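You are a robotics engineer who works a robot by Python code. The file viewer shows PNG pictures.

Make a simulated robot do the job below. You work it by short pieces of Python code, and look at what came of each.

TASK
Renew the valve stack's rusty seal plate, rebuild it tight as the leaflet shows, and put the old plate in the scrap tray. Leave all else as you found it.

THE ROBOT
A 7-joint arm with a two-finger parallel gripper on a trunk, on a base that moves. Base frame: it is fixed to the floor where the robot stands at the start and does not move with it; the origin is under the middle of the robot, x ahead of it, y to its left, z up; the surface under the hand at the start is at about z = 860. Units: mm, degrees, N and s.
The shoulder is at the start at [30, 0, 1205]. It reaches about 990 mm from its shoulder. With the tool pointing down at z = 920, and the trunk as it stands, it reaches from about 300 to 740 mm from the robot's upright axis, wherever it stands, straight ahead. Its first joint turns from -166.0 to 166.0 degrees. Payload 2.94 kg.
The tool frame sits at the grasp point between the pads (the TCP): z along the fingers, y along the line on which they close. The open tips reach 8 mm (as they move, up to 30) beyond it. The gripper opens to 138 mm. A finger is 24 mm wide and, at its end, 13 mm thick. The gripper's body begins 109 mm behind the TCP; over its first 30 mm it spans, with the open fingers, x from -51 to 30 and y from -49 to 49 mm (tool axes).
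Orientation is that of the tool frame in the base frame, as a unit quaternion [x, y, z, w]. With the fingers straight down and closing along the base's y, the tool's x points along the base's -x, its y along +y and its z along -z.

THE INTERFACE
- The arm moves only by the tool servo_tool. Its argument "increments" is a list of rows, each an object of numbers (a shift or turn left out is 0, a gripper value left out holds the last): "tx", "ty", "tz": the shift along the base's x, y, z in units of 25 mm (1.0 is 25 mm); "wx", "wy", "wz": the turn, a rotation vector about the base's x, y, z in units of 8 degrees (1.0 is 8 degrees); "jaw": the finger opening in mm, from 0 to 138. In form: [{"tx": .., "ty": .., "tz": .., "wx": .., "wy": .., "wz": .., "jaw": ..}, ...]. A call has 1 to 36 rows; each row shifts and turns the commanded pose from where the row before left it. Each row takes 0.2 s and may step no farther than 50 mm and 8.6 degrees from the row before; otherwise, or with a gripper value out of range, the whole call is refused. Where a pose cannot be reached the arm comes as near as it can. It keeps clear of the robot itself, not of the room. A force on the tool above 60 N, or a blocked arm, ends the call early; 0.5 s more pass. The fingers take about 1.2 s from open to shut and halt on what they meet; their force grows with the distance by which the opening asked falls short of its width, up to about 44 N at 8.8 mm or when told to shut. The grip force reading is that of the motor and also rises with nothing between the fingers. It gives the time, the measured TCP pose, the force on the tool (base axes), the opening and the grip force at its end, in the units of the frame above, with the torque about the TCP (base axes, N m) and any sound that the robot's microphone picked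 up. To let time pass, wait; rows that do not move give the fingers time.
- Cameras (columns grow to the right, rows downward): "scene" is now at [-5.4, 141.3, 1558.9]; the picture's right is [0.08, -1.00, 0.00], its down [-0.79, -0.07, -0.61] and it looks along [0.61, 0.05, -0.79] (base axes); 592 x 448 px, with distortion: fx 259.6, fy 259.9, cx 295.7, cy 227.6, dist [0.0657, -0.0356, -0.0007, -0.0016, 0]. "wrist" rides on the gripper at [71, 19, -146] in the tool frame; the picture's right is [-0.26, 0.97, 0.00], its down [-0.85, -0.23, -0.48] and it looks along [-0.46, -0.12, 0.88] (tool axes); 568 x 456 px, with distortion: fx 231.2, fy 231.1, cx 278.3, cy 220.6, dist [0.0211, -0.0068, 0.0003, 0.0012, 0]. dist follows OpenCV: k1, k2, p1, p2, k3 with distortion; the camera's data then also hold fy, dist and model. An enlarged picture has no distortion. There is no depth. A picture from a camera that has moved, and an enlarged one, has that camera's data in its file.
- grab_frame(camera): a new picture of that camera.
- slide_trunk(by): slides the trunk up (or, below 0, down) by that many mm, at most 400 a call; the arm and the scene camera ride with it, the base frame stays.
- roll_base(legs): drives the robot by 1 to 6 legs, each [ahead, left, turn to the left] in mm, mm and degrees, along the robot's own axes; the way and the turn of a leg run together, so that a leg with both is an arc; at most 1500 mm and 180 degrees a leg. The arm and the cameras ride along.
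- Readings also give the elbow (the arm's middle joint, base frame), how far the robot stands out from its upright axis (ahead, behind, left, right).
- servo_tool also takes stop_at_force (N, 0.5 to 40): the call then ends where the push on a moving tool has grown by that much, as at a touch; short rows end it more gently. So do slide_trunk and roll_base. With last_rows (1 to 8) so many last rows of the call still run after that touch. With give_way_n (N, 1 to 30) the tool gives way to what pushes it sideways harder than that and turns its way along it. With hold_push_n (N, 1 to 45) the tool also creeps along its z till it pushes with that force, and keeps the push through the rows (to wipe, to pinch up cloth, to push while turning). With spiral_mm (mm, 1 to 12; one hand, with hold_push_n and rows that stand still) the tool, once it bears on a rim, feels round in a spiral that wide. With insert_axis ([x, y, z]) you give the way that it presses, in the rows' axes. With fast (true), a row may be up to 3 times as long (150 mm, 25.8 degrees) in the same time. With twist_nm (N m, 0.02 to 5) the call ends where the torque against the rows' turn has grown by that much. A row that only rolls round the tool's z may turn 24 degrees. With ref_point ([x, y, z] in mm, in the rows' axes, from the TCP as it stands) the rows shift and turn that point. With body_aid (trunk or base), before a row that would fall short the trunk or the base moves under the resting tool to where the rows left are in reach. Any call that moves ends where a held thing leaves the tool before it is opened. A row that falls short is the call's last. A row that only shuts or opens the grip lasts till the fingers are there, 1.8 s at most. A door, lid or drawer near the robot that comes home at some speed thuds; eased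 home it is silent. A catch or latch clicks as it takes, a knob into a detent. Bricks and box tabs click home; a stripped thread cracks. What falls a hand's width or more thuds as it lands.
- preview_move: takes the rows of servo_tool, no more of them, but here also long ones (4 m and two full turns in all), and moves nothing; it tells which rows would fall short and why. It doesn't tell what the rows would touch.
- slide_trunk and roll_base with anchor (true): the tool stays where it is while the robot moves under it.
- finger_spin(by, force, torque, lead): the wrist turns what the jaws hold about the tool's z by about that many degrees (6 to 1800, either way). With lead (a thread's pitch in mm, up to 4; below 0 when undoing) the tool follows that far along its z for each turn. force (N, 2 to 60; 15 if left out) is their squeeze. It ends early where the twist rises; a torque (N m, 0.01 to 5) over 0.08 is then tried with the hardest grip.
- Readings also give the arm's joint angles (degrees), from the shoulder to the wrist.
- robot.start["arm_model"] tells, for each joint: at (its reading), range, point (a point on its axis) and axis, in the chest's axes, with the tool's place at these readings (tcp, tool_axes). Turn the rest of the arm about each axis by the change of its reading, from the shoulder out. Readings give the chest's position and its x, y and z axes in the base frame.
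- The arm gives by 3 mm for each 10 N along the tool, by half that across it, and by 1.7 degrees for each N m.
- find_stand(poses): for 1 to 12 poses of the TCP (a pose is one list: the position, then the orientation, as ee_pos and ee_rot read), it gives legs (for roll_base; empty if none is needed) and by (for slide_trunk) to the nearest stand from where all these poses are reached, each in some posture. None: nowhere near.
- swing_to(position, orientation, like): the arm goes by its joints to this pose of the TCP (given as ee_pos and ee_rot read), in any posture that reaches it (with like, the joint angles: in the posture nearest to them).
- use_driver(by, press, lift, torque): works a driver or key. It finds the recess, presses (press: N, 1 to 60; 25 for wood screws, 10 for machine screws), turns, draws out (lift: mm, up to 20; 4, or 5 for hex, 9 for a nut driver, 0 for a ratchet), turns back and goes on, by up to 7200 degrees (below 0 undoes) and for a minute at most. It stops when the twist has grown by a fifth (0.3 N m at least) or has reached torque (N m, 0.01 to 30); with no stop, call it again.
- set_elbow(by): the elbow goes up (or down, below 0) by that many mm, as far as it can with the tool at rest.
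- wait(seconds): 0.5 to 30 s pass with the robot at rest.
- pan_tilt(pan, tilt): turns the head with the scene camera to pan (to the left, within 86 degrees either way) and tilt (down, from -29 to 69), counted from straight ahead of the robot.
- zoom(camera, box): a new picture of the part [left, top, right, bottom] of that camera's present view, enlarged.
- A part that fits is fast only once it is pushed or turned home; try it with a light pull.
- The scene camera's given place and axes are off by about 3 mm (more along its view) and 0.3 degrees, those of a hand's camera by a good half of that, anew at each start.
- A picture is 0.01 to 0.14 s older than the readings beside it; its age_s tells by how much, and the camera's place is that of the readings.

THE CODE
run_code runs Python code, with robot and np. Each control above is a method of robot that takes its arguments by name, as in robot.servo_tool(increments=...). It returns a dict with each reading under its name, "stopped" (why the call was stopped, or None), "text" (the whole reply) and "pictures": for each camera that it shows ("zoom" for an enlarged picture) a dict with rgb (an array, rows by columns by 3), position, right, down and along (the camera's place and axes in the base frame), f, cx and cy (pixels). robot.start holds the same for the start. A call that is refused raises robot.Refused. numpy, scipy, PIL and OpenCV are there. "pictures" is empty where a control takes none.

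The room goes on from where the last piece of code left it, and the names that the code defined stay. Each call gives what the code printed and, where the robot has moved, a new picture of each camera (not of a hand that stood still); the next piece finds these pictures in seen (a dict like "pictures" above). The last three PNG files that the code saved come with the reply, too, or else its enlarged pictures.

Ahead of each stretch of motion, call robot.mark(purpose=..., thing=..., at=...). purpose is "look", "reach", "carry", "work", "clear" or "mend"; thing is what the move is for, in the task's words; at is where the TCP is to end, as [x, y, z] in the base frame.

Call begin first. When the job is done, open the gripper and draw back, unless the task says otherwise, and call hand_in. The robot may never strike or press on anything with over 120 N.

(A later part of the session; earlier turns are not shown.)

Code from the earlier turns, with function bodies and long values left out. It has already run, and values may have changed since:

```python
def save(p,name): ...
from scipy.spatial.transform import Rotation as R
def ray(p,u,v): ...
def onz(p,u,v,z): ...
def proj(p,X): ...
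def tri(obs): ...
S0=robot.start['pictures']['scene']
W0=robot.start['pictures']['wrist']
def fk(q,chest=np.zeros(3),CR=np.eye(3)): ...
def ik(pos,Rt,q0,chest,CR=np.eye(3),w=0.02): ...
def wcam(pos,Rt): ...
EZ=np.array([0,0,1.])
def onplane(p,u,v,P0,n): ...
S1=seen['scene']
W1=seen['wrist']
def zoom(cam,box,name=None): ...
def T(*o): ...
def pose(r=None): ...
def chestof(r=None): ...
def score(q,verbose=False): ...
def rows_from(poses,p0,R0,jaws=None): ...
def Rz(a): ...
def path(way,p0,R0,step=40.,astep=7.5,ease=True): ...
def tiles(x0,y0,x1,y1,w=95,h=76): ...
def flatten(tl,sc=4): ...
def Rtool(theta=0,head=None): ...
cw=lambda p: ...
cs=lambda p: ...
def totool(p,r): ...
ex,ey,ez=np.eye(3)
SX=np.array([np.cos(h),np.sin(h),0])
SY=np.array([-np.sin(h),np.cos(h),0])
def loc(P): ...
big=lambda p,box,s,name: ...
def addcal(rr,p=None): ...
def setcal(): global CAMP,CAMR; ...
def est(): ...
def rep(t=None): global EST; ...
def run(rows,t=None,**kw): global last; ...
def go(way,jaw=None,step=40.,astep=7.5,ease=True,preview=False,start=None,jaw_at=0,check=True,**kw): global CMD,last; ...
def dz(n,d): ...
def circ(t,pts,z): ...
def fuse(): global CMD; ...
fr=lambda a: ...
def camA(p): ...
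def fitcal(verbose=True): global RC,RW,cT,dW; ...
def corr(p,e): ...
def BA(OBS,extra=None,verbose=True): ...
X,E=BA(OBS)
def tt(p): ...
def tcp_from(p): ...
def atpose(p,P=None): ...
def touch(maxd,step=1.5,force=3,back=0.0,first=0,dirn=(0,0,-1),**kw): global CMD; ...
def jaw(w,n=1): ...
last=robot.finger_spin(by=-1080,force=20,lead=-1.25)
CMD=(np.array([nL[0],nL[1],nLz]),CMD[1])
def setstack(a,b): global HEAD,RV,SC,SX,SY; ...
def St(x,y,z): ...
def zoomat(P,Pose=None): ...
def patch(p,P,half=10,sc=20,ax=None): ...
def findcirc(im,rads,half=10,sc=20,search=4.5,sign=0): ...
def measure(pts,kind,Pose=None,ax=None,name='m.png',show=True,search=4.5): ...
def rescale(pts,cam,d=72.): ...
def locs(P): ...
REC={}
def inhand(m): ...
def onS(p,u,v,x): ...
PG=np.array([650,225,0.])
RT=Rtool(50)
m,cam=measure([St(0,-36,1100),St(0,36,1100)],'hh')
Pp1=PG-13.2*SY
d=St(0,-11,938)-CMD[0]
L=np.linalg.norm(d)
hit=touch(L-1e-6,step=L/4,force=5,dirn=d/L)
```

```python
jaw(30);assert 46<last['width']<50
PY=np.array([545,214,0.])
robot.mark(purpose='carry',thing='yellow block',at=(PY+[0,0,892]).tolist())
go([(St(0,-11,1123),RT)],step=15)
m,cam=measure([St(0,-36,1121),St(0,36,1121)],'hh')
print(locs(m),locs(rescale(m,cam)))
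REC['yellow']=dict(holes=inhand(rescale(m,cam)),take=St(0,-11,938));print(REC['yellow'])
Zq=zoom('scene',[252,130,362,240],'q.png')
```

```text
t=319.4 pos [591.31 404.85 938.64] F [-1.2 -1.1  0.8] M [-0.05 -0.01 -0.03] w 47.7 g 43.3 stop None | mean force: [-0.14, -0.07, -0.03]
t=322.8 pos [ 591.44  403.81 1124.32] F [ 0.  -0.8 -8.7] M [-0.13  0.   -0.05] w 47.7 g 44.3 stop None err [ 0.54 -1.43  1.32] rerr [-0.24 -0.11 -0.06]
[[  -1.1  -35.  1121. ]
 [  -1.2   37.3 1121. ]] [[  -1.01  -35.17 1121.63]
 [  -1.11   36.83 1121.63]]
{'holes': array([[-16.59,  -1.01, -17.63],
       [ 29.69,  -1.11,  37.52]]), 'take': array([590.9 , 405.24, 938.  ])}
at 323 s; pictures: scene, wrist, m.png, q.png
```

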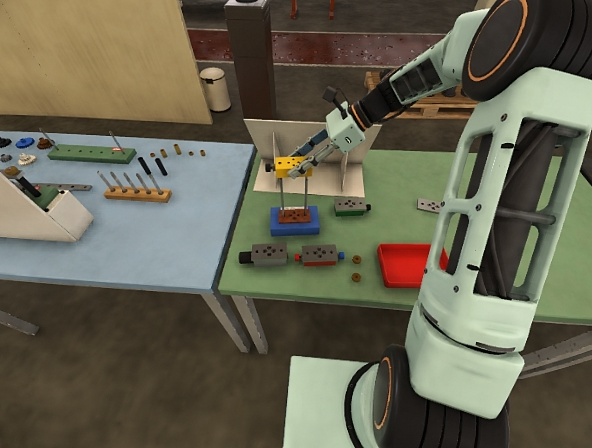

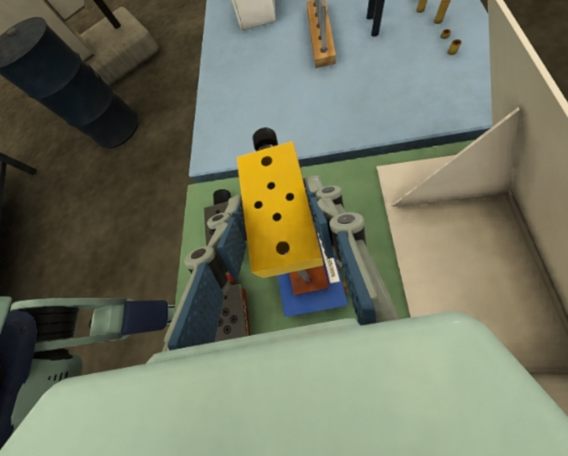

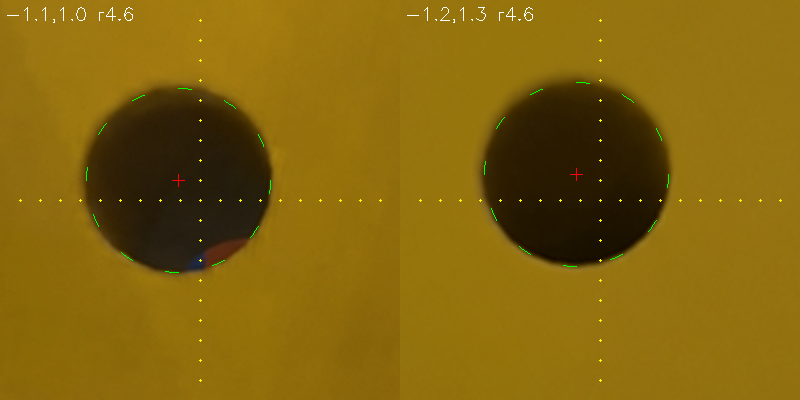

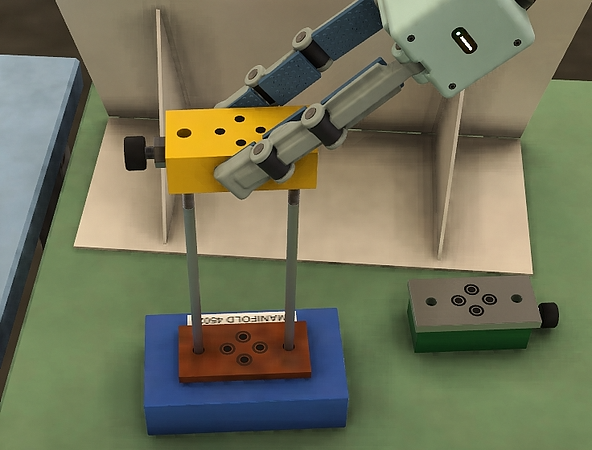

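```python
go([([562,280,1121],RT),(PY+[2,4,1010],RT),(PY+[0,0,899],RT)])
hit=touch(13,step=1.2,force=4,first=4);print(hit,CMD[0]);assert hit and abs(CMD[0][2]-891)<3
REC['yellow']['put']=CMD[0].copy()
robot.mark(purpose='clear',thing='yellow block',at=(PY+[0,0,940]).tolist())
jaw(68)
robot.mark(purpose='reach',thing='rusty seal plate',at=St(0,-12,926.5).tolist())
go([(PY+[0,0,940],RT),(St(0,-95,970),RT),(St(0,-12,945),RT),(St(0,-12,933),RT)],jaw=64,jaw_at=4)
Zp=zoom('wrist',[195,130,365,300],'p.png')
Zq=zoom('scene',[252,165,352,240],'q.png')
```

```text
t=325.7 pos [545.52 214.32 900.89] F [ 0.3  0.8 -8.4] M [-0.15  0.02 -0.05] w 47.7 g 43.5 stop None err [0.52 0.32 1.89] rerr [-0.1  -0.09  0.09]
t=327.7 pos [547.53 212.89 890.81] F [ 0.8 -0.1 -6.9] M [-0.1   0.02 -0.03] w 47.7 g 44.0 stop stopped in row 7: the force on the tool changed by as much as was asked; the commanded pose now lies on the row's line, as far along as the tool got | stopped in row 7: the force on the tool changed by as much as was asked; the commanded pose now lies on the row's line, as far along as the tool got
True [545.   214.   890.49]
t=328.2 pos [546.36 213.01 891.58] F [ 0.2  0.2 -1.3] M [-0.01 -0.05 -0.01] w 68.4 g 0.1 stop None | mean force: [-0.23, -0.1, -1.93]
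t=330.4 pos [591.4  403.9  933.55] F [-0.9  0.2  0.4] M [ 0.01 -0.01 -0.01] w 64.2 g 0.0 stop None err [ 0.45 -0.34  0.55] rerr [-0.06 -0.09 -0.07]
at 330 s; pictures: scene, wrist, p.png, q.png
```

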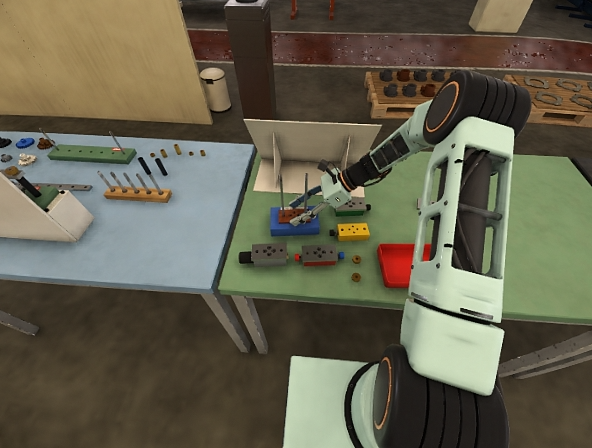

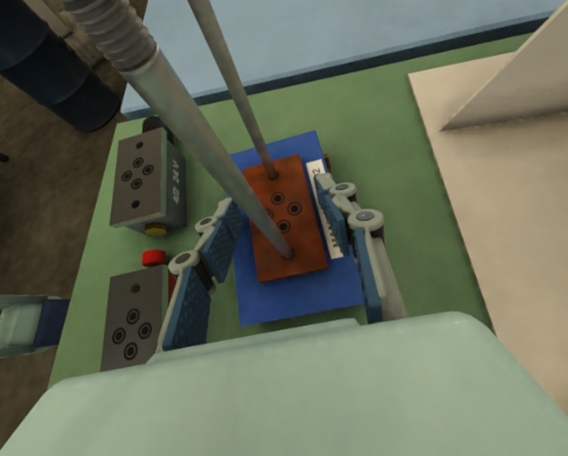

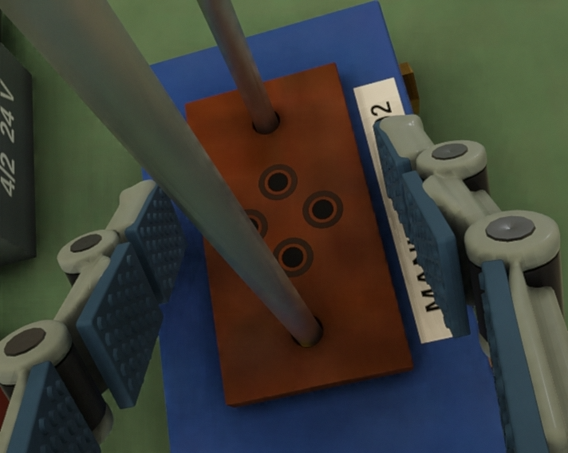

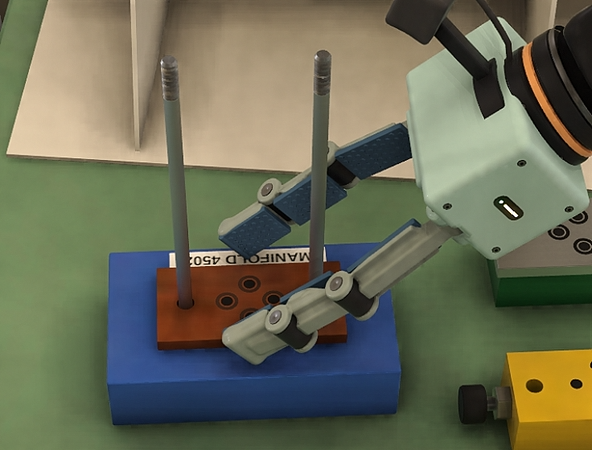

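```python
hit=touch(13,step=1.0,force=2,first=3,back=1.6);print(hit,locs(CMD[0]));assert hit
zgrip=CMD[0][2]
jaw(36);run([dict(),dict()],CMD)
Zq=zoom('scene',[252,165,352,240],'q.png')
```

```text
t=332.8 pos [591.74 403.48 929.24] F [-0.2  0.7 -0.4] M [-0.04 -0.02  0.01] w 64.2 g 0.1 stop None | a touch in row 7; it went on from row 12
True [[  0.   -12.   929.24]]
t=333.5 pos [591.82 403.49 929.35] F [ 0.5  0.1 -0.3] M [-0.01  0.04  0.04] w 53.8 g 43.6 stop None | mean force: [-0.02, -0.02, 0.08]
t=334.0 pos [591.72 403.5  929.35] F [0.6 0.1 0.1] M [-0.1   0.05 -0.02] w 53.8 g 43.2 stop None err [ 0.78 -0.74  0.12] rerr [-0.1 -0.2 -0.1] | mean force: [0.05, -0.34, 0.21]
at 334 s; pictures: scene, wrist, q.png
```

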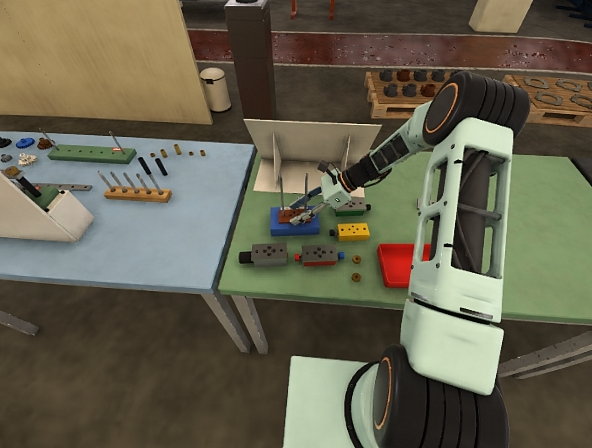

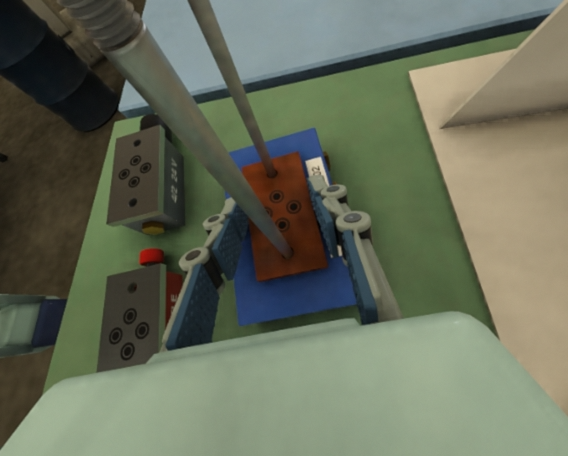

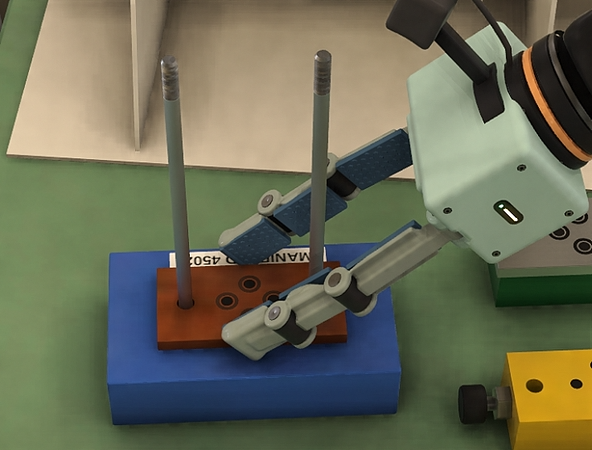

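```python
robot.mark(purpose='carry',thing='rusty seal plate',at=[428,45,895])
go([(St(0,-12,1122),RT)],step=13)
m,cam=measure([St(0,-36,1099.5),St(0,36,1099.5)],'hh')
print(locs(m),locs(rescale(m,cam)))
REC['rust']=dict(holes=inhand(rescale(m,cam)),take=St(0,-12,zgrip));print(REC['rust'])
Zr=zoom('wrist',[195,130,365,300],'p.png');Wr=robot.grab_frame(camera='wrist')['pictures']['wrist']
Zq=zoom('scene',[252,130,362,240],'q.png')
```

```text
t=337.9 pos [ 593.02  402.66 1123.11] F [-0.4 -1.  -3.1] M [-0.05 -0.01  0.01] w 53.8 g 44.0 stop None err [ 2.08 -1.58  1.11] rerr [-0.14 -0.18 -0.05]
[[  -1.   -34.9 1099.5]
 [  -1.2   37.2 1099.5]] [[  -0.97  -34.96 1099.74]
 [  -1.17   37.04 1099.74]]
{'holes': array([[-31.81,  -0.97,  -3.28],
       [ 14.47,  -1.17,  51.88]]), 'take': array([590.95, 404.24, 929.24])}
at 338 s; pictures: scene, wrist, m.png, p.png, q.png
```

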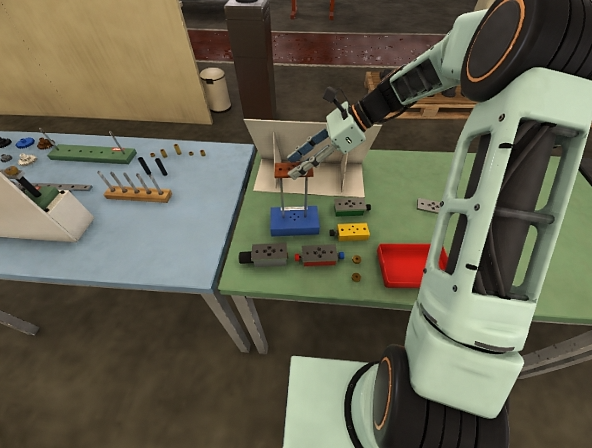

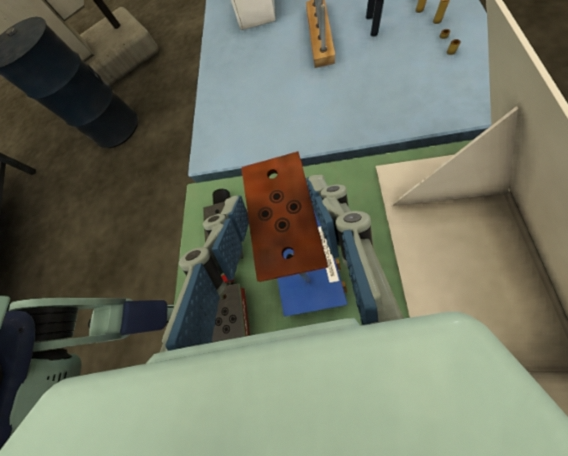

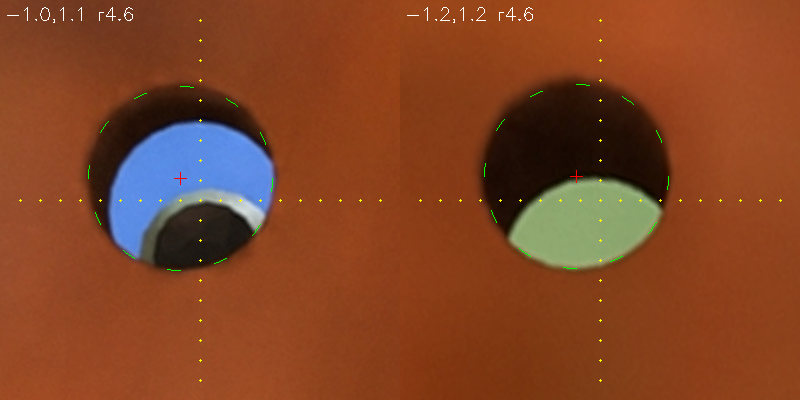

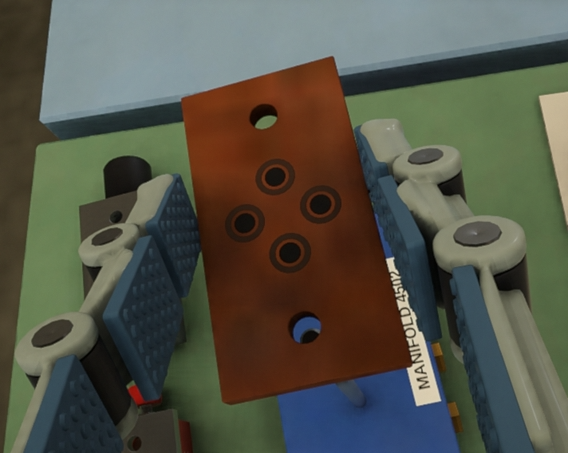

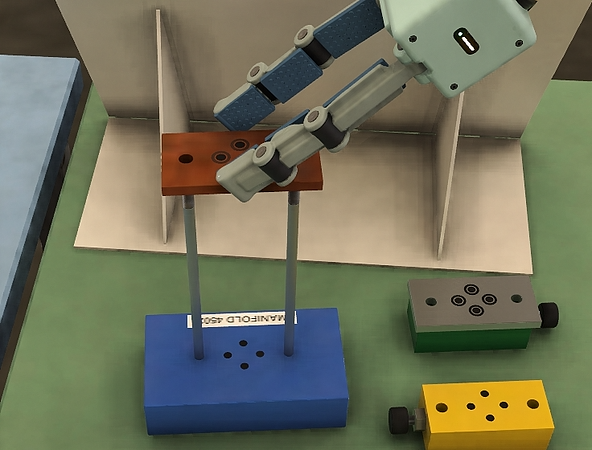

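```python
cw=lambda p:corr(p,E['w']);cs=lambda p:corr(p,E['s'])
tr=[tri([(cs(S0),*a),(cs(S1),*b),(cw(W0),*c),(cw(W1),*d)]) for a,b,c,d in [((306,235),(378,243),(420,135),(300,157)),((367,237),(441,244),(321,160),(220,185)),((370,277),(456,286),(308,92),(190,124)),((304,272),(385,286),(419,59),(281,90))]]
for t in tr:print(t[0],np.round(t[1],1))
TC=np.mean([t[0] for t in tr],0);print(TC)
PT_=np.array([TC[0],TC[1]-3,0.])
Rtray=Rtool(50,head=1.0)
way=[([560,290,1120],RT),([450,100,1040],Rtray),(PT_+[0,0,950],Rtray),(PT_+[0,0,906],Rtray)]
go(way,preview=True)
```

```text
[481.49 157.7  897.07] [2.7 2.9 1.9 3.7]
[479.45 -28.78 897.65] [5.2 0.9 2.  4.6]
[351.75 -29.96 883.41] [3.3 2.2 2.6 3.3]
[355.84 159.95 879.8 ] [3.5 4.8 5.  2.2]
[417.13  64.73 889.48]
15 every row is in reach
at 338 s; pictures: scene, wrist
```

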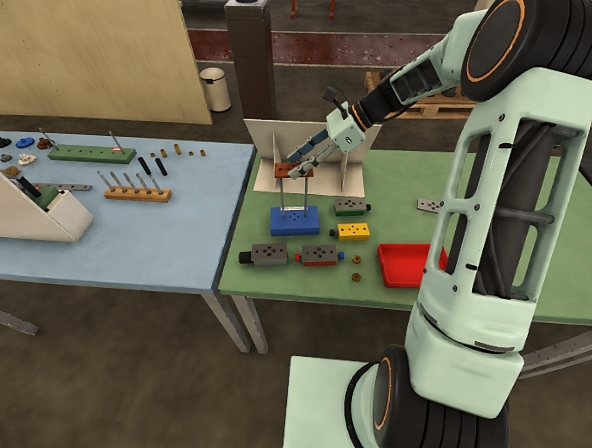

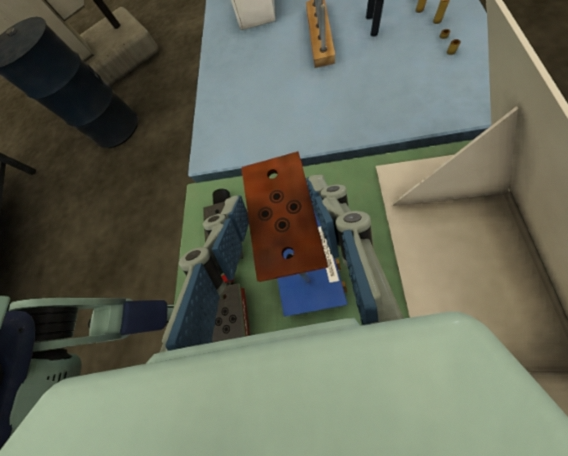

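```python
PT_=np.array([419,60,0.])
robot.mark(purpose='carry',thing='rusty seal plate',at=[419,60,894])
go([([560,290,1120],RT),([450,100,1040],Rtray),(PT_+[0,0,950],Rtray),(PT_+[0,0,904],Rtray)])
hit=touch(16,step=1.2,force=2.5,first=4);print(hit,CMD[0])
```

```text
t=341.3 pos [420.65  58.73 905.11] F [-0.4 -0.5 -2.1] M [-0.08  0.04 -0.01] w 53.8 g 43.9 stop None err [ 1.65 -1.27  1.11] rerr [-0.15 -0.48  0.23]
t=343.6 pos [419.72  59.08 894.08] F [ 0.5 -1.1 -3.5] M [-0.01  0.01  0.02] w 53.8 g 44.0 stop stopped in row 9: the force on the tool changed by as much as was asked; the commanded pose now lies on the row's line, as far along as the tool got | stopped in row 9: the force on the tool changed by as much as was asked; the commanded pose now lies on the row's line, as far along as the tool got
True [419.    60.   893.48]
at 344 s; pictures: scene, wrist
```

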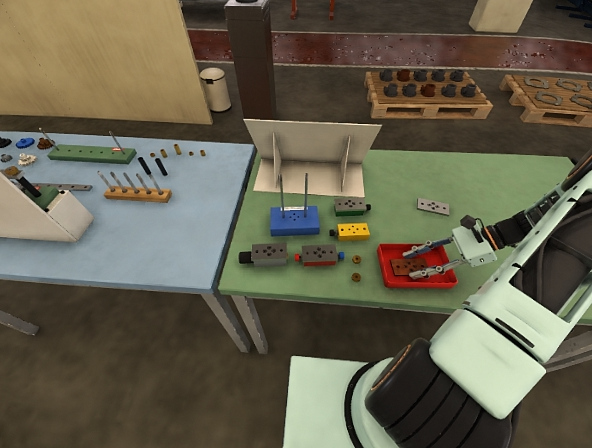

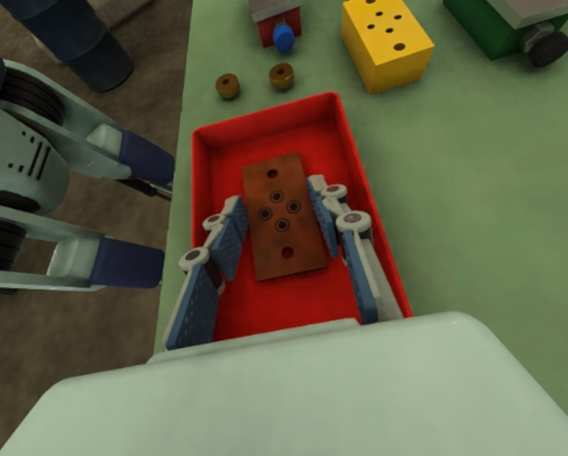

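```python
robot.mark(purpose='clear',thing='rusty seal plate',at=[419,60,950])
jaw(64)
NP=np.array([661.0,-74.6,0]);NH=-17.8
RN=Rtool(50,head=NH);NY=Rz(NH)@ey;NX=Rz(NH)@ex
shift=-190*(Rz(-5)@ey)
pre=NP-13*NY+[0,0,965]-shift
robot.mark(purpose='reach',thing='new seal plate',at=(NP-13*NY+[0,0,891]).tolist())
go([([419,58,945],Rtray),([480,65,975],Rtool(50,head=-4)),(pre,RN)],jaw=70,jaw_at=4)
last=robot.roll_base(legs=[[0,-190,0]]);rep();print(last['robot x, y, heading'],last['joint angles']);fuse()
m,cam=measure([NP-36*NY+[0,0,868.5],NP+36*NY+[0,0,868.5]],'hh',ax=(NX,NY),search=5)
print(m,rescale(m,cam),CMD[0],np.degrees(R.from_matrix(CMD[1]@RN.T).as_rotvec()))
```

```text
t=344.1 pos [419.84  59.13 894.3 ] F [ 0.4 -0.9 -0.4] M [-0.04  0.    0.  ] w 63.7 g 0.1 stop None | mean force: [-0.06, -0.1, -1.14]
t=346.5 pos [675.27 102.73 965.61] F [ 0.8 -0.4 -0.2] M [-0.01  0.04 -0.01] w 70.3 g 0.0 stop None err [1.69 0.43 0.61] rerr [-0.03 -0.08  0.09]
t=348.9 pos [658.65 -85.82 963.94] F [ 0.  -0.2  0.2] M [-0.01 -0.01 -0.01] w 70.3 g 0.0 stop None
[13.7, 72.6, -4.8] [30.1, 68.7, 4.5, 55.0, 45.1, 77.6, 56.3]
fuse [658.5 -86.7 965.1] [658.65 -85.82 963.94] [658.44 -85.31 965.03]
[[ 651.87 -109.27  868.5 ]
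 [ 674.36  -41.5   868.5 ]] [[ 651.82 -108.89  866.45]
 [ 674.5   -40.55  866.45]] [658.53 -85.94 964.69] [ 0.01 -0.18  0.08]
at 349 s; pictures: scene, wrist, m.png
```

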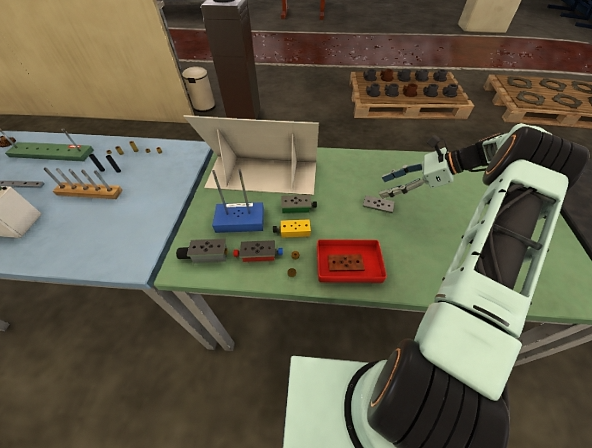

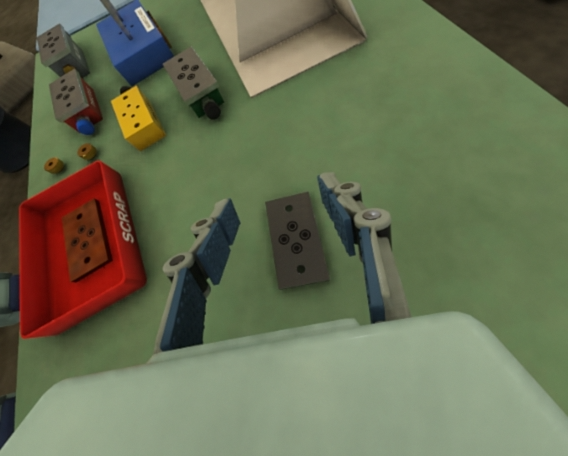

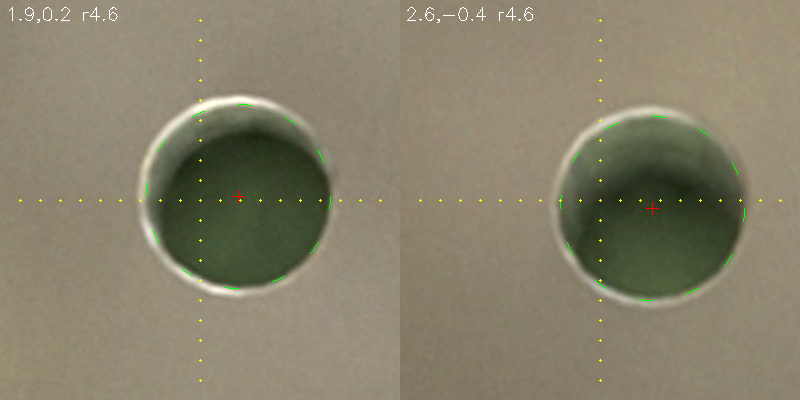

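```python
NH=-18.5;RN=Rtool(50,head=NH);NY=Rz(NH)@ey;NX=Rz(NH)@ex
NP=np.array([663.1,-75.0,0]);G=NP+1.2*NX-13*NY
go([(G+[0,0,925],RN),(G+[0,0,896],RN)],jaw=64,step=20)
m,cam=measure([NP-36*NY+[0,0,868],NP+36*NY+[0,0,868]],'hh',ax=(NX,NY))
mm=rescale(m,cam);print(mm,(mm-CMD[0])@NX,(mm-CMD[0])@NY)
off=np.mean((mm-CMD[0])@NX)+1.07;print(off)
if abs(off)>0.8: go([(CMD[0]+off*NX-[0,0,1],RN)])
hit=touch(13,step=1.0,force=2,first=3,back=1.5);print(hit,CMD[0]);assert hit
jaw(36);run([dict(),dict()],CMD)
```

```text
t=350.5 pos [660.41 -87.41 896.82] F [-0.9  0.3  0.2] M [-0.03  0.   -0.02] w 64.1 g 0.0 stop None err [0.3  0.3  0.82] rerr [ 0.05 -0.32  0.2 ]
[[ 651.51 -108.62  867.01]
 [ 674.46  -40.37  867.01]] [-1.52 -1.42] [-22.56  49.44]
-0.39925280378819417
t=353.4 pos [659.79 -86.99 889.47] F [0.6 0.8 1. ] M [-0.01 -0.03  0.  ] w 64.1 g 0.1 stop None | a touch in row 9; it went on from row 12
True [660.11 -87.71 888.97]
t=354.3 pos [661.01 -88.34 889.36] F [-0.2  0.1  0.4] M [ 0.02 -0.03 -0.03] w 53.6 g 44.1 stop None | mean force: [-0.16, -0.36, 0.23]
t=354.7 pos [661.07 -88.22 889.37] F [-0.5 -0.7  0. ] M [ 0.03 -0.03 -0.01] w 53.6 g 43.8 stop None err [ 0.95 -0.51  0.4 ] rerr [-0.07 -0.16 -0.1 ] | mean force: [-0.02, 0.08, 0.02]
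at 355 s; pictures: scene, wrist, m.png
```

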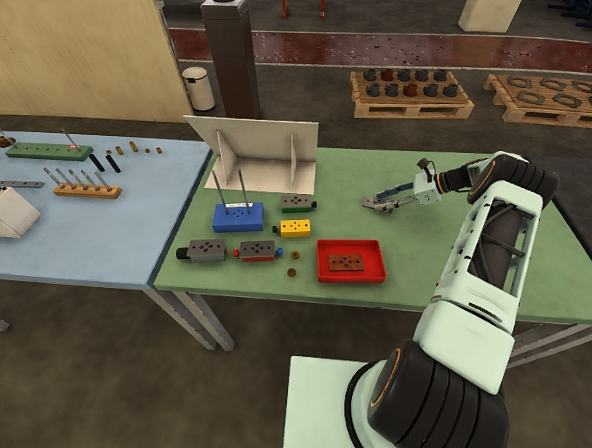

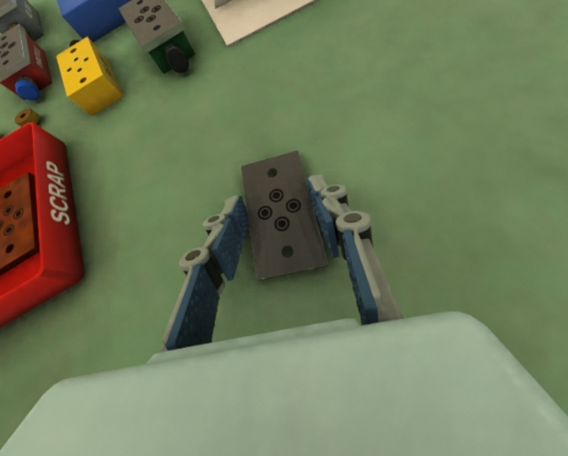

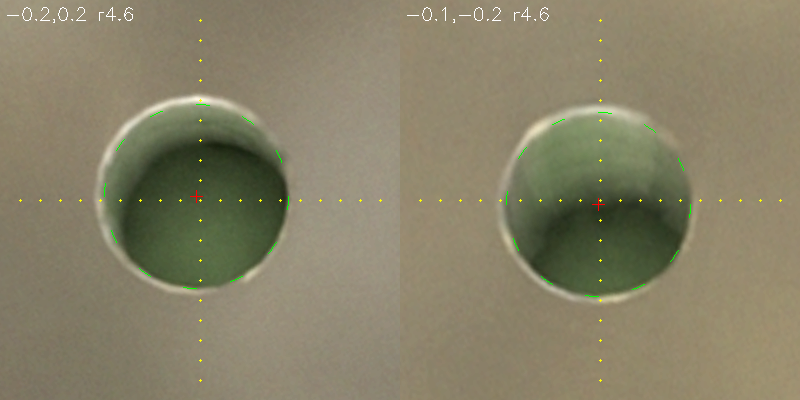

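```python
robot.mark(purpose='carry',thing='new seal plate',at=St(0,-12,929).tolist())
side=St(-92,-25,1124)
fw=190*(Rz(-4.8)@ey)
go([(G+[0,0,925],RN),([600,30,1050],Rtool(50,head=-8)),(side-fw,RT)],step=32)
print(last['width'])
last=robot.roll_base(legs=[[-4,190,0]]);rep();print(last['robot x, y, heading'],last['joint angles']);fuse()
print(locs(CMD[0]),np.degrees(R.from_matrix(CMD[1]@RT.T).as_rotvec()))
def holes(z_rel,y_rel,name='h.png',**kw):
    c=CMD[0]+y_rel*SY-1.0*SX+[0,0,z_rel]
    m,cam=measure([c-36*SY,c+36*SY],'hh',name=name,**kw);mm=rescale(m,cam)
    rel=np.c_[(mm-CMD[0])@SX,(mm-CMD[0])@SY,mm[:,2]-CMD[0][2]];print('holes rel',rel.ravel(),'raw',((m-CMD[0])@SY));return rel
hN=holes(-22,13)
m,cam=measure([St(0,-36,1082),St(0,36,1082)],'ss')
print('studs',locs(m).ravel(),locs(rescale(m,cam)).ravel())
```

```text
t=358.5 pos [ 485.15  197.63 1125.25] F [ 0.1  0.3 -3.4] M [-0.07 -0.03 -0.02] w 53.6 g 43.7 stop None err [ 1.43 -0.2   1.25] rerr [-0.08 -0.25  0.18]
53.6
t=360.9 pos [ 498.    388.7  1125.67] F [-0.6 -0.9 -3.3] M [-0.05  0.   -0.01] w 53.6 g 43.9 stop None
[25.9, 266.6, -4.3] [17.6, 25.7, 14.8, 108.6, 47.0, 67.1, 51.6]
fuse [ 497.7  389.  1124.4] [ 498.    388.7  1125.67] [ 496.09  388.13 1124.61]
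[[ -94.29  -23.45 1124.89]] [-0.04 -0.24  0.13]
holes rel [ -0.64 -22.12 -21.52  -1.24  49.87 -21.52] raw [-22.   50.2]
studs [  -0.   -35.5 1082.    -0.3   36.8 1082. ] [  -0.31  -35.72 1082.8    -0.61   36.28 1082.8 ]
at 361 s; pictures: scene, wrist, h.png, m.png
```

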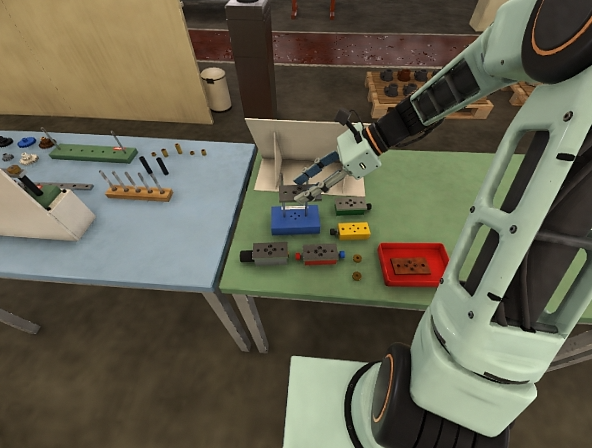

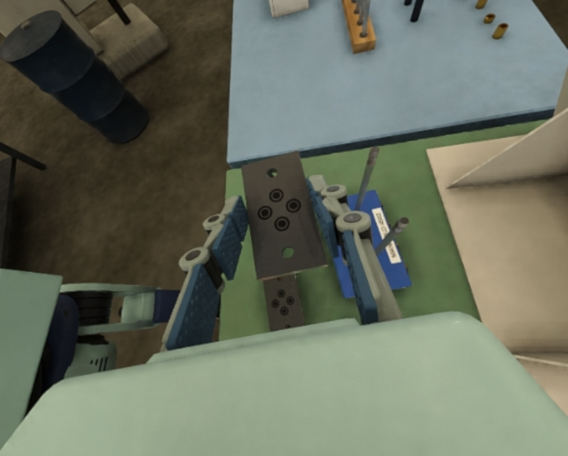

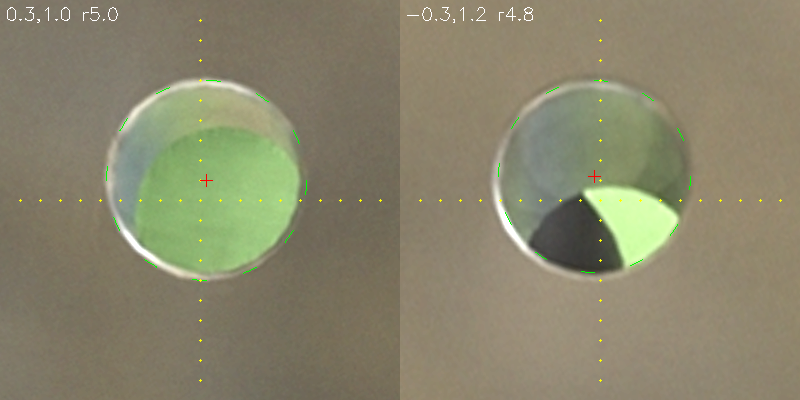

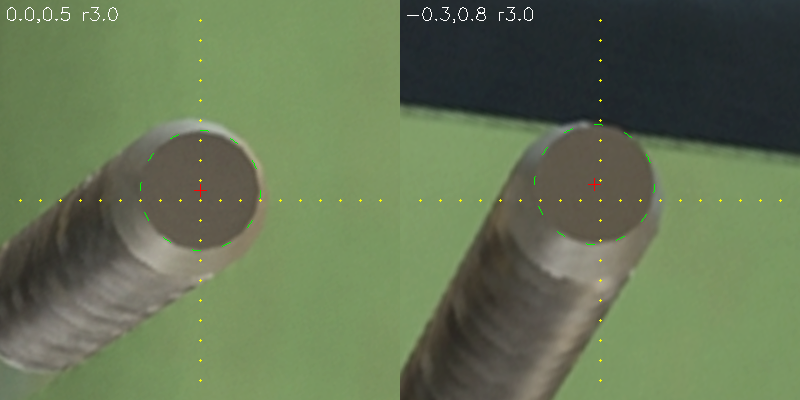

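```python
def tool_holes(rel):
    return (rel[:,0:1]*SX+rel[:,1:2]*SY+rel[:,2:3]*EZ)@CMD[1]
def align(hT,studs,Rbase):
    h=hT@Rbase.T;a=h[1]-h[0];b=studs[1]-studs[0]
    yaw=np.degrees(np.arctan2(a[0]*b[1]-a[1]*b[0],a[:2]@b[:2]));Rn=Rz(yaw)@Rbase
    h=hT@Rn.T;p=studs.mean(0)-h.mean(0)
    return p,Rn,yaw   # p: TCP at which the top face is level with the stud tips
STUD=rescale(m,cam);hT=tool_holes(hN)
pA,RA,yaw=align(hT,STUD,RT);print(locs(pA),yaw)
go([(pA+[0,0,20]-8*SX,RA),(pA+[0,0,12],RA)],step=25)
m,cam=measure([STUD[0]],'s',search=3);print(locs(m),locs(STUD[0]))
Zq=zoom('scene',[252,130,352,205],'q.png')
```

```text
[[   0.52  -13.62 1104.3 ]] -0.11152814522606724
t=362.6 pos [ 591.83  403.11 1115.83] F [ 0.   0.5 -3. ] M [-0.07  0.02 -0.03] w 53.6 g 44.3 stop None err [ 0.3   0.46 -0.47] rerr [-0.13  0.1   0.02]
[[  -1.01  -36.22 1082.8 ]] [[  -0.31  -35.72 1082.8 ]]
at 363 s; pictures: scene, wrist, m.png, q.png
```

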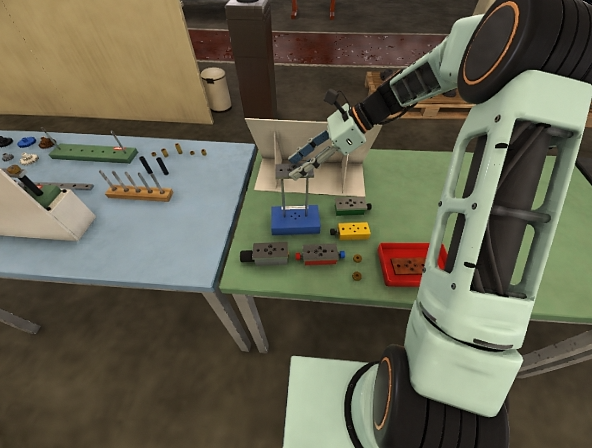

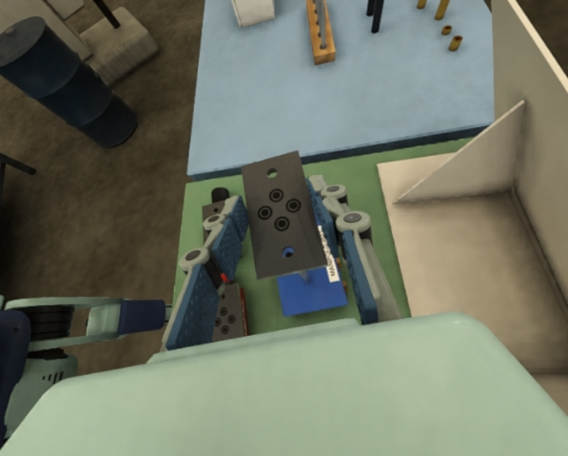

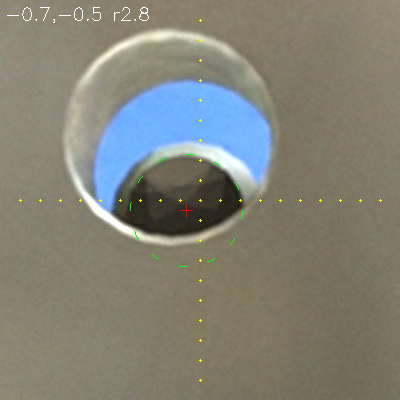

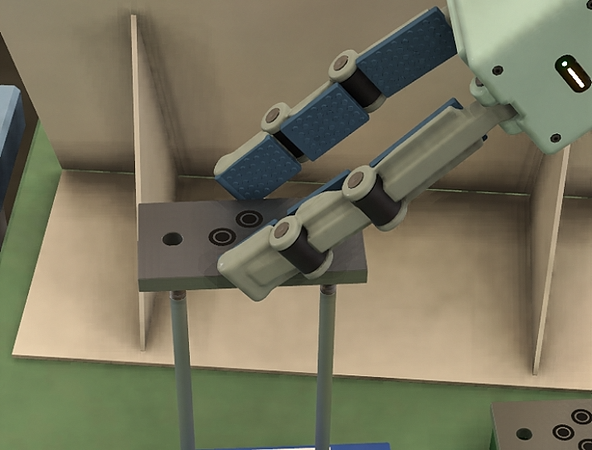

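```python
go([(CMD[0]-0.6*SX-0.6*SY-[0,0,1],CMD[1])])
hit=touch(16,step=1.6,force=4);print(hit,locs(CMD[0]))
Zq=zoom('scene',[252,130,352,205],'q.png')
```

```text
t=363.0 pos [ 591.36  403.07 1115.33] F [-0.5  0.1 -2.4] M [-0.05  0.   -0.02] w 53.6 g 43.4 stop None err [0.39 1.05 0.03] rerr [-0.19  0.02  0.01]
t=365.4 pos [ 591.26  402.2  1098.95] F [ 0.1  0.5 -3.3] M [-0.06  0.    0.01] w 53.6 g 43.9 stop None
False [[  -0.08  -14.22 1099.3 ]]
at 365 s; pictures: scene, wrist, q.png
```

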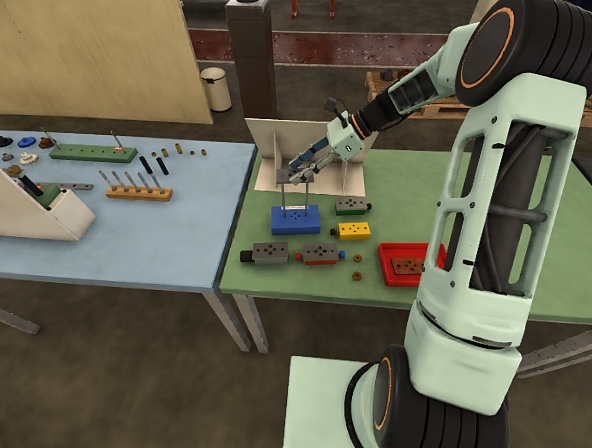

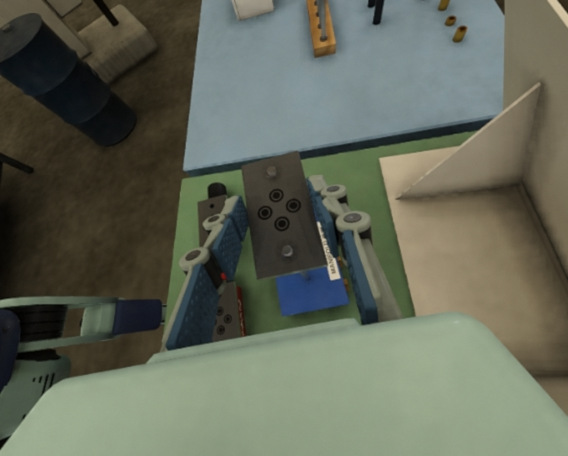

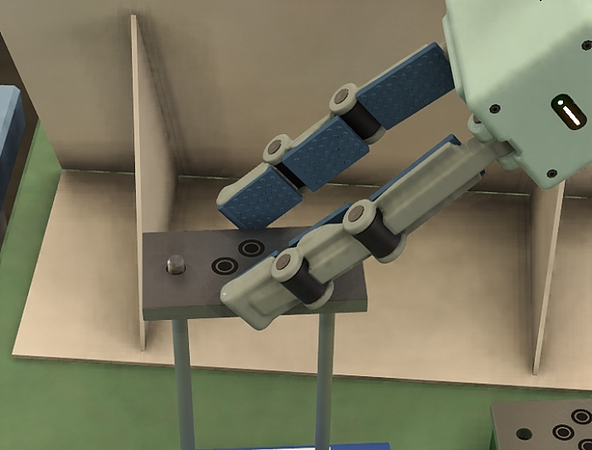

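```python
m,cam=measure([STUD[0],STUD[1]],'ss');ST2=rescale(m,cam);print('studs',locs(m).ravel(),locs(ST2).ravel())
pA2,RA2,yaw=align(hT,ST2,RT);print(locs(pA2),yaw,locs(CMD[0]))
tgt=CMD[0].copy()
if np.linalg.norm((pA2-tgt)[:2])<1.2: tgt[:2]=pA2[:2]
tgt[2]=937
go([(tgt,CMD[1])],step=13)
hit=touch(14,step=1.2,force=3,first=4);print(hit,locs(CMD[0]))
Zq=zoom('scene',[252,170,352,245],'q.png')
```

```text
studs [  -0.71  -36.42 1082.8    -0.91   35.58 1082.8 ] [  -0.71  -36.42 1082.8    -0.91   35.58 1082.8 ]
[[   0.15  -14.32 1104.3 ]] -0.19110533915840214 [[  -0.08  -14.22 1099.3 ]]
t=368.8 pos [591.14 402.76 937.78] F [-0.7 -0.4 -4.2] M [-0.02  0.    0.01] w 53.6 g 43.6 stop None err [-0.05  0.83  0.78] rerr [-0.23 -0.01  0.  ]
t=370.7 pos [592.33 402.43 928.55] F [ 0.3 -0.2 -2.3] M [-0.02 -0.01  0.  ] w 53.6 g 44.0 stop stopped in row 7: the force on the tool changed by as much as was asked; the commanded pose now lies on the row's line, as far along as the tool got | stopped in row 7: the force on the tool changed by as much as was asked; the commanded pose now lies on the row's line, as far along as the tool got
True [[  0.15 -14.32 928.33]]
at 371 s; pictures: scene, wrist, m.png, q.png
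```

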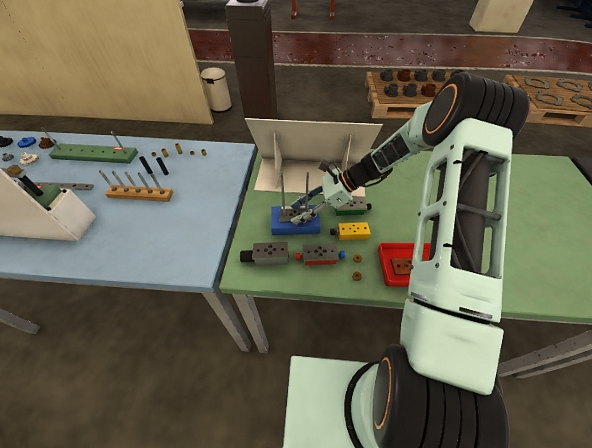

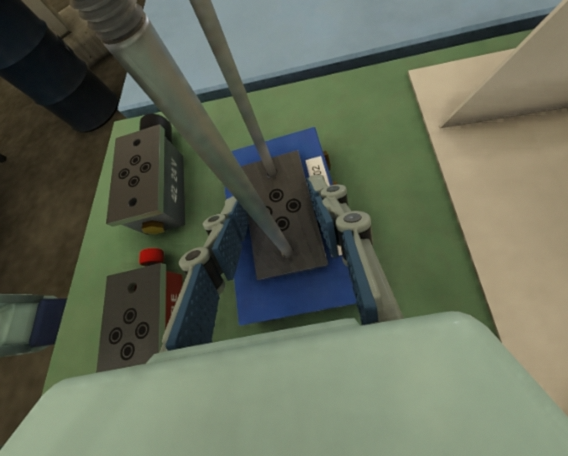

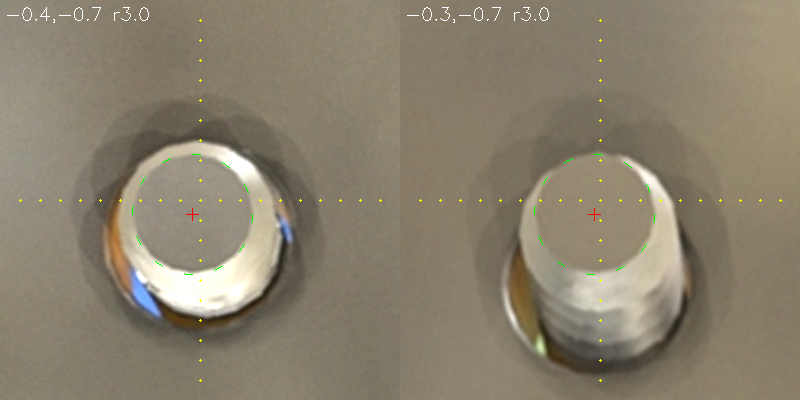

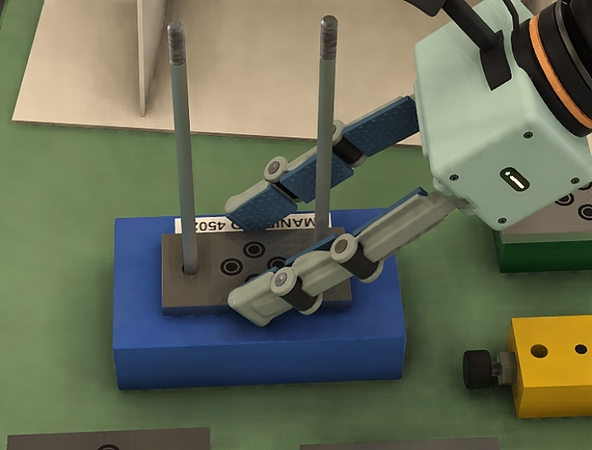

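```python
STUD=ST2.copy()
robot.mark(purpose='clear',thing='new seal plate',at=St(0,-95,965).tolist())
jaw(66)
def look_part(name,Rm,show=True):
    rec=REC[name];P=rec['put']+rec['holes']@Rm.T
    m,cam=measure(P,'hh',name='h.png',show=show);mm=rescale(m,cam)
    p,Rn,yaw=align(rec['holes'],mm,Rm)
    print(name,'shift',p-rec['put'],'raw',(m-P).ravel(),'yaw',yaw)
    return p,Rn,yaw
put=REC['yellow']['put']
robot.mark(purpose='reach',thing='yellow block',at=put.tolist())
go([(St(0,-25,948),RT),(St(0,-95,965),RT),(put+[0,0,55],RT),(put+[0,0,15],RT)],jaw=68,jaw_at=2)
p,Rn,yaw=look_part('yellow',RT)
```

```text
t=371.2 pos [592.34 401.2  929.53] F [-0.1 -0.1 -0.2] M [ 0.01  0.01 -0.02] w 66.0 g 0.1 stop None | mean force: [-0.29, -0.16, -0.99]
t=373.5 pos [545.12 213.33 906.9 ] F [-0.6  0.1 -0.4] M [ 0.    0.03 -0.01] w 67.9 g 0.2 stop None err [ 0.12 -0.67  1.41] rerr [ 0.   -0.11 -0.03]
yellow shift [ 1.66 -0.33 -1.62] raw [ 1.83 -0.72  0.    1.96 -1.41  0.  ] yaw -0.07958073964498544
at 373 s; pictures: scene, wrist, h.png
```

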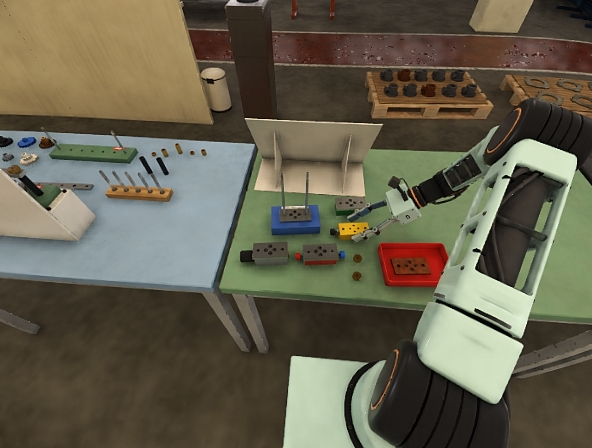

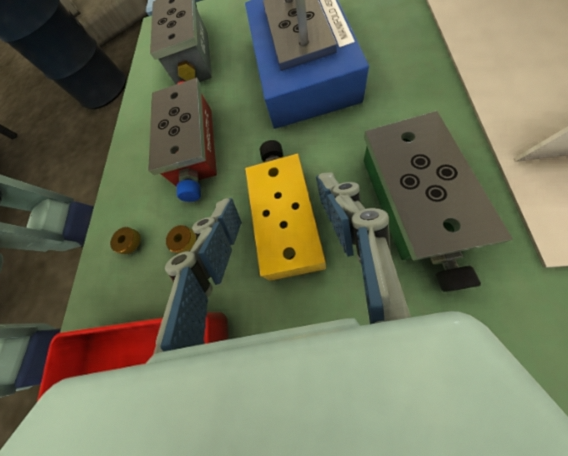

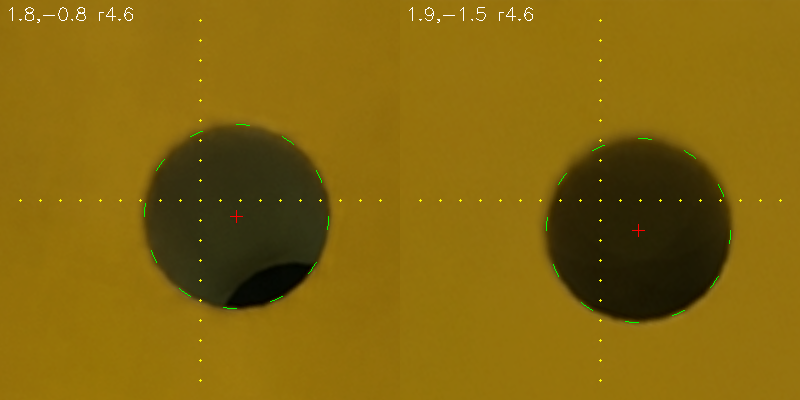

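```python
go([(np.r_[p[:2],put[2]+0.3],RT)],step=8)
jaw(30);assert 46<last['width']<50
robot.mark(purpose='carry',thing='yellow block',at=St(0,-12,938).tolist())
def inhand_now(name):
    P=CMD[0]+REC[name]['holes']@CMD[1].T
    m,cam=measure(P,'hh',name='h.png');mm=rescale(m,cam);h=inhand(mm)
    print('in hand',(mm-P).ravel(),'raw',(m-P).ravel());return h
hT=inhand_now('yellow')
pA,RA,yaw=align(hT,STUD,RT);print(locs(pA),yaw)
p0=CMD[0]
go([(p0+[0,0,40],RT),([552,250,1090],RT),(pA+[0,0,44]-25*SX-70*SY,RA),(pA+[0,0,41]-5*SX-4*SY,RA),(pA+[0,0,35],RA)],step=35)
hT2=inhand_now('yellow');pA2,_,yaw2=align(hT2,STUD,RT);print(locs(pA2),yaw2)
Zq=zoom('scene',[252,130,352,205],'q.png')
```

```text
t=374.4 pos [547.21 214.32 892.35] F [ 0.6 -0.4 -0.8] M [ 0.01 -0.03 -0.01] w 67.9 g 0.0 stop None err [0.54 0.64 1.57] rerr [ 0.01 -0.01  0.09]
t=375.3 pos [547.23 214.19 892.34] F [-0.3 -0.7  0.8] M [ 0.02 -0.03 -0.06] w 47.8 g 43.6 stop None | mean force: [-0.08, 0.15, 0.18]
in hand [ 0.05 -0.18 -1.9  -0.06 -0.18 -1.9 ] raw [ 0.33 -0.69  0.    0.27 -1.59  0.  ]
[[   0.26  -12.07 1086.07]] -0.0026715771562950867
t=378.5 pos [ 593.    403.93 1122.73] F [ 0.5 -0.1 -8.3] M [-0.16 -0.03 -0.01] w 47.8 g 43.6 stop None err [ 1.79 -0.26  1.66] rerr [ 0.04  0.12 -0.02]
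in hand [ 0.08 -0.34 -1.68 -0.02 -0.34 -1.68] raw [ 0.34 -0.79  0.    0.27 -1.59  0.  ]
[[   0.24  -11.91 1085.86]] -0.002415679401574251
at 379 s; pictures: scene, wrist, h.png, q.png
```

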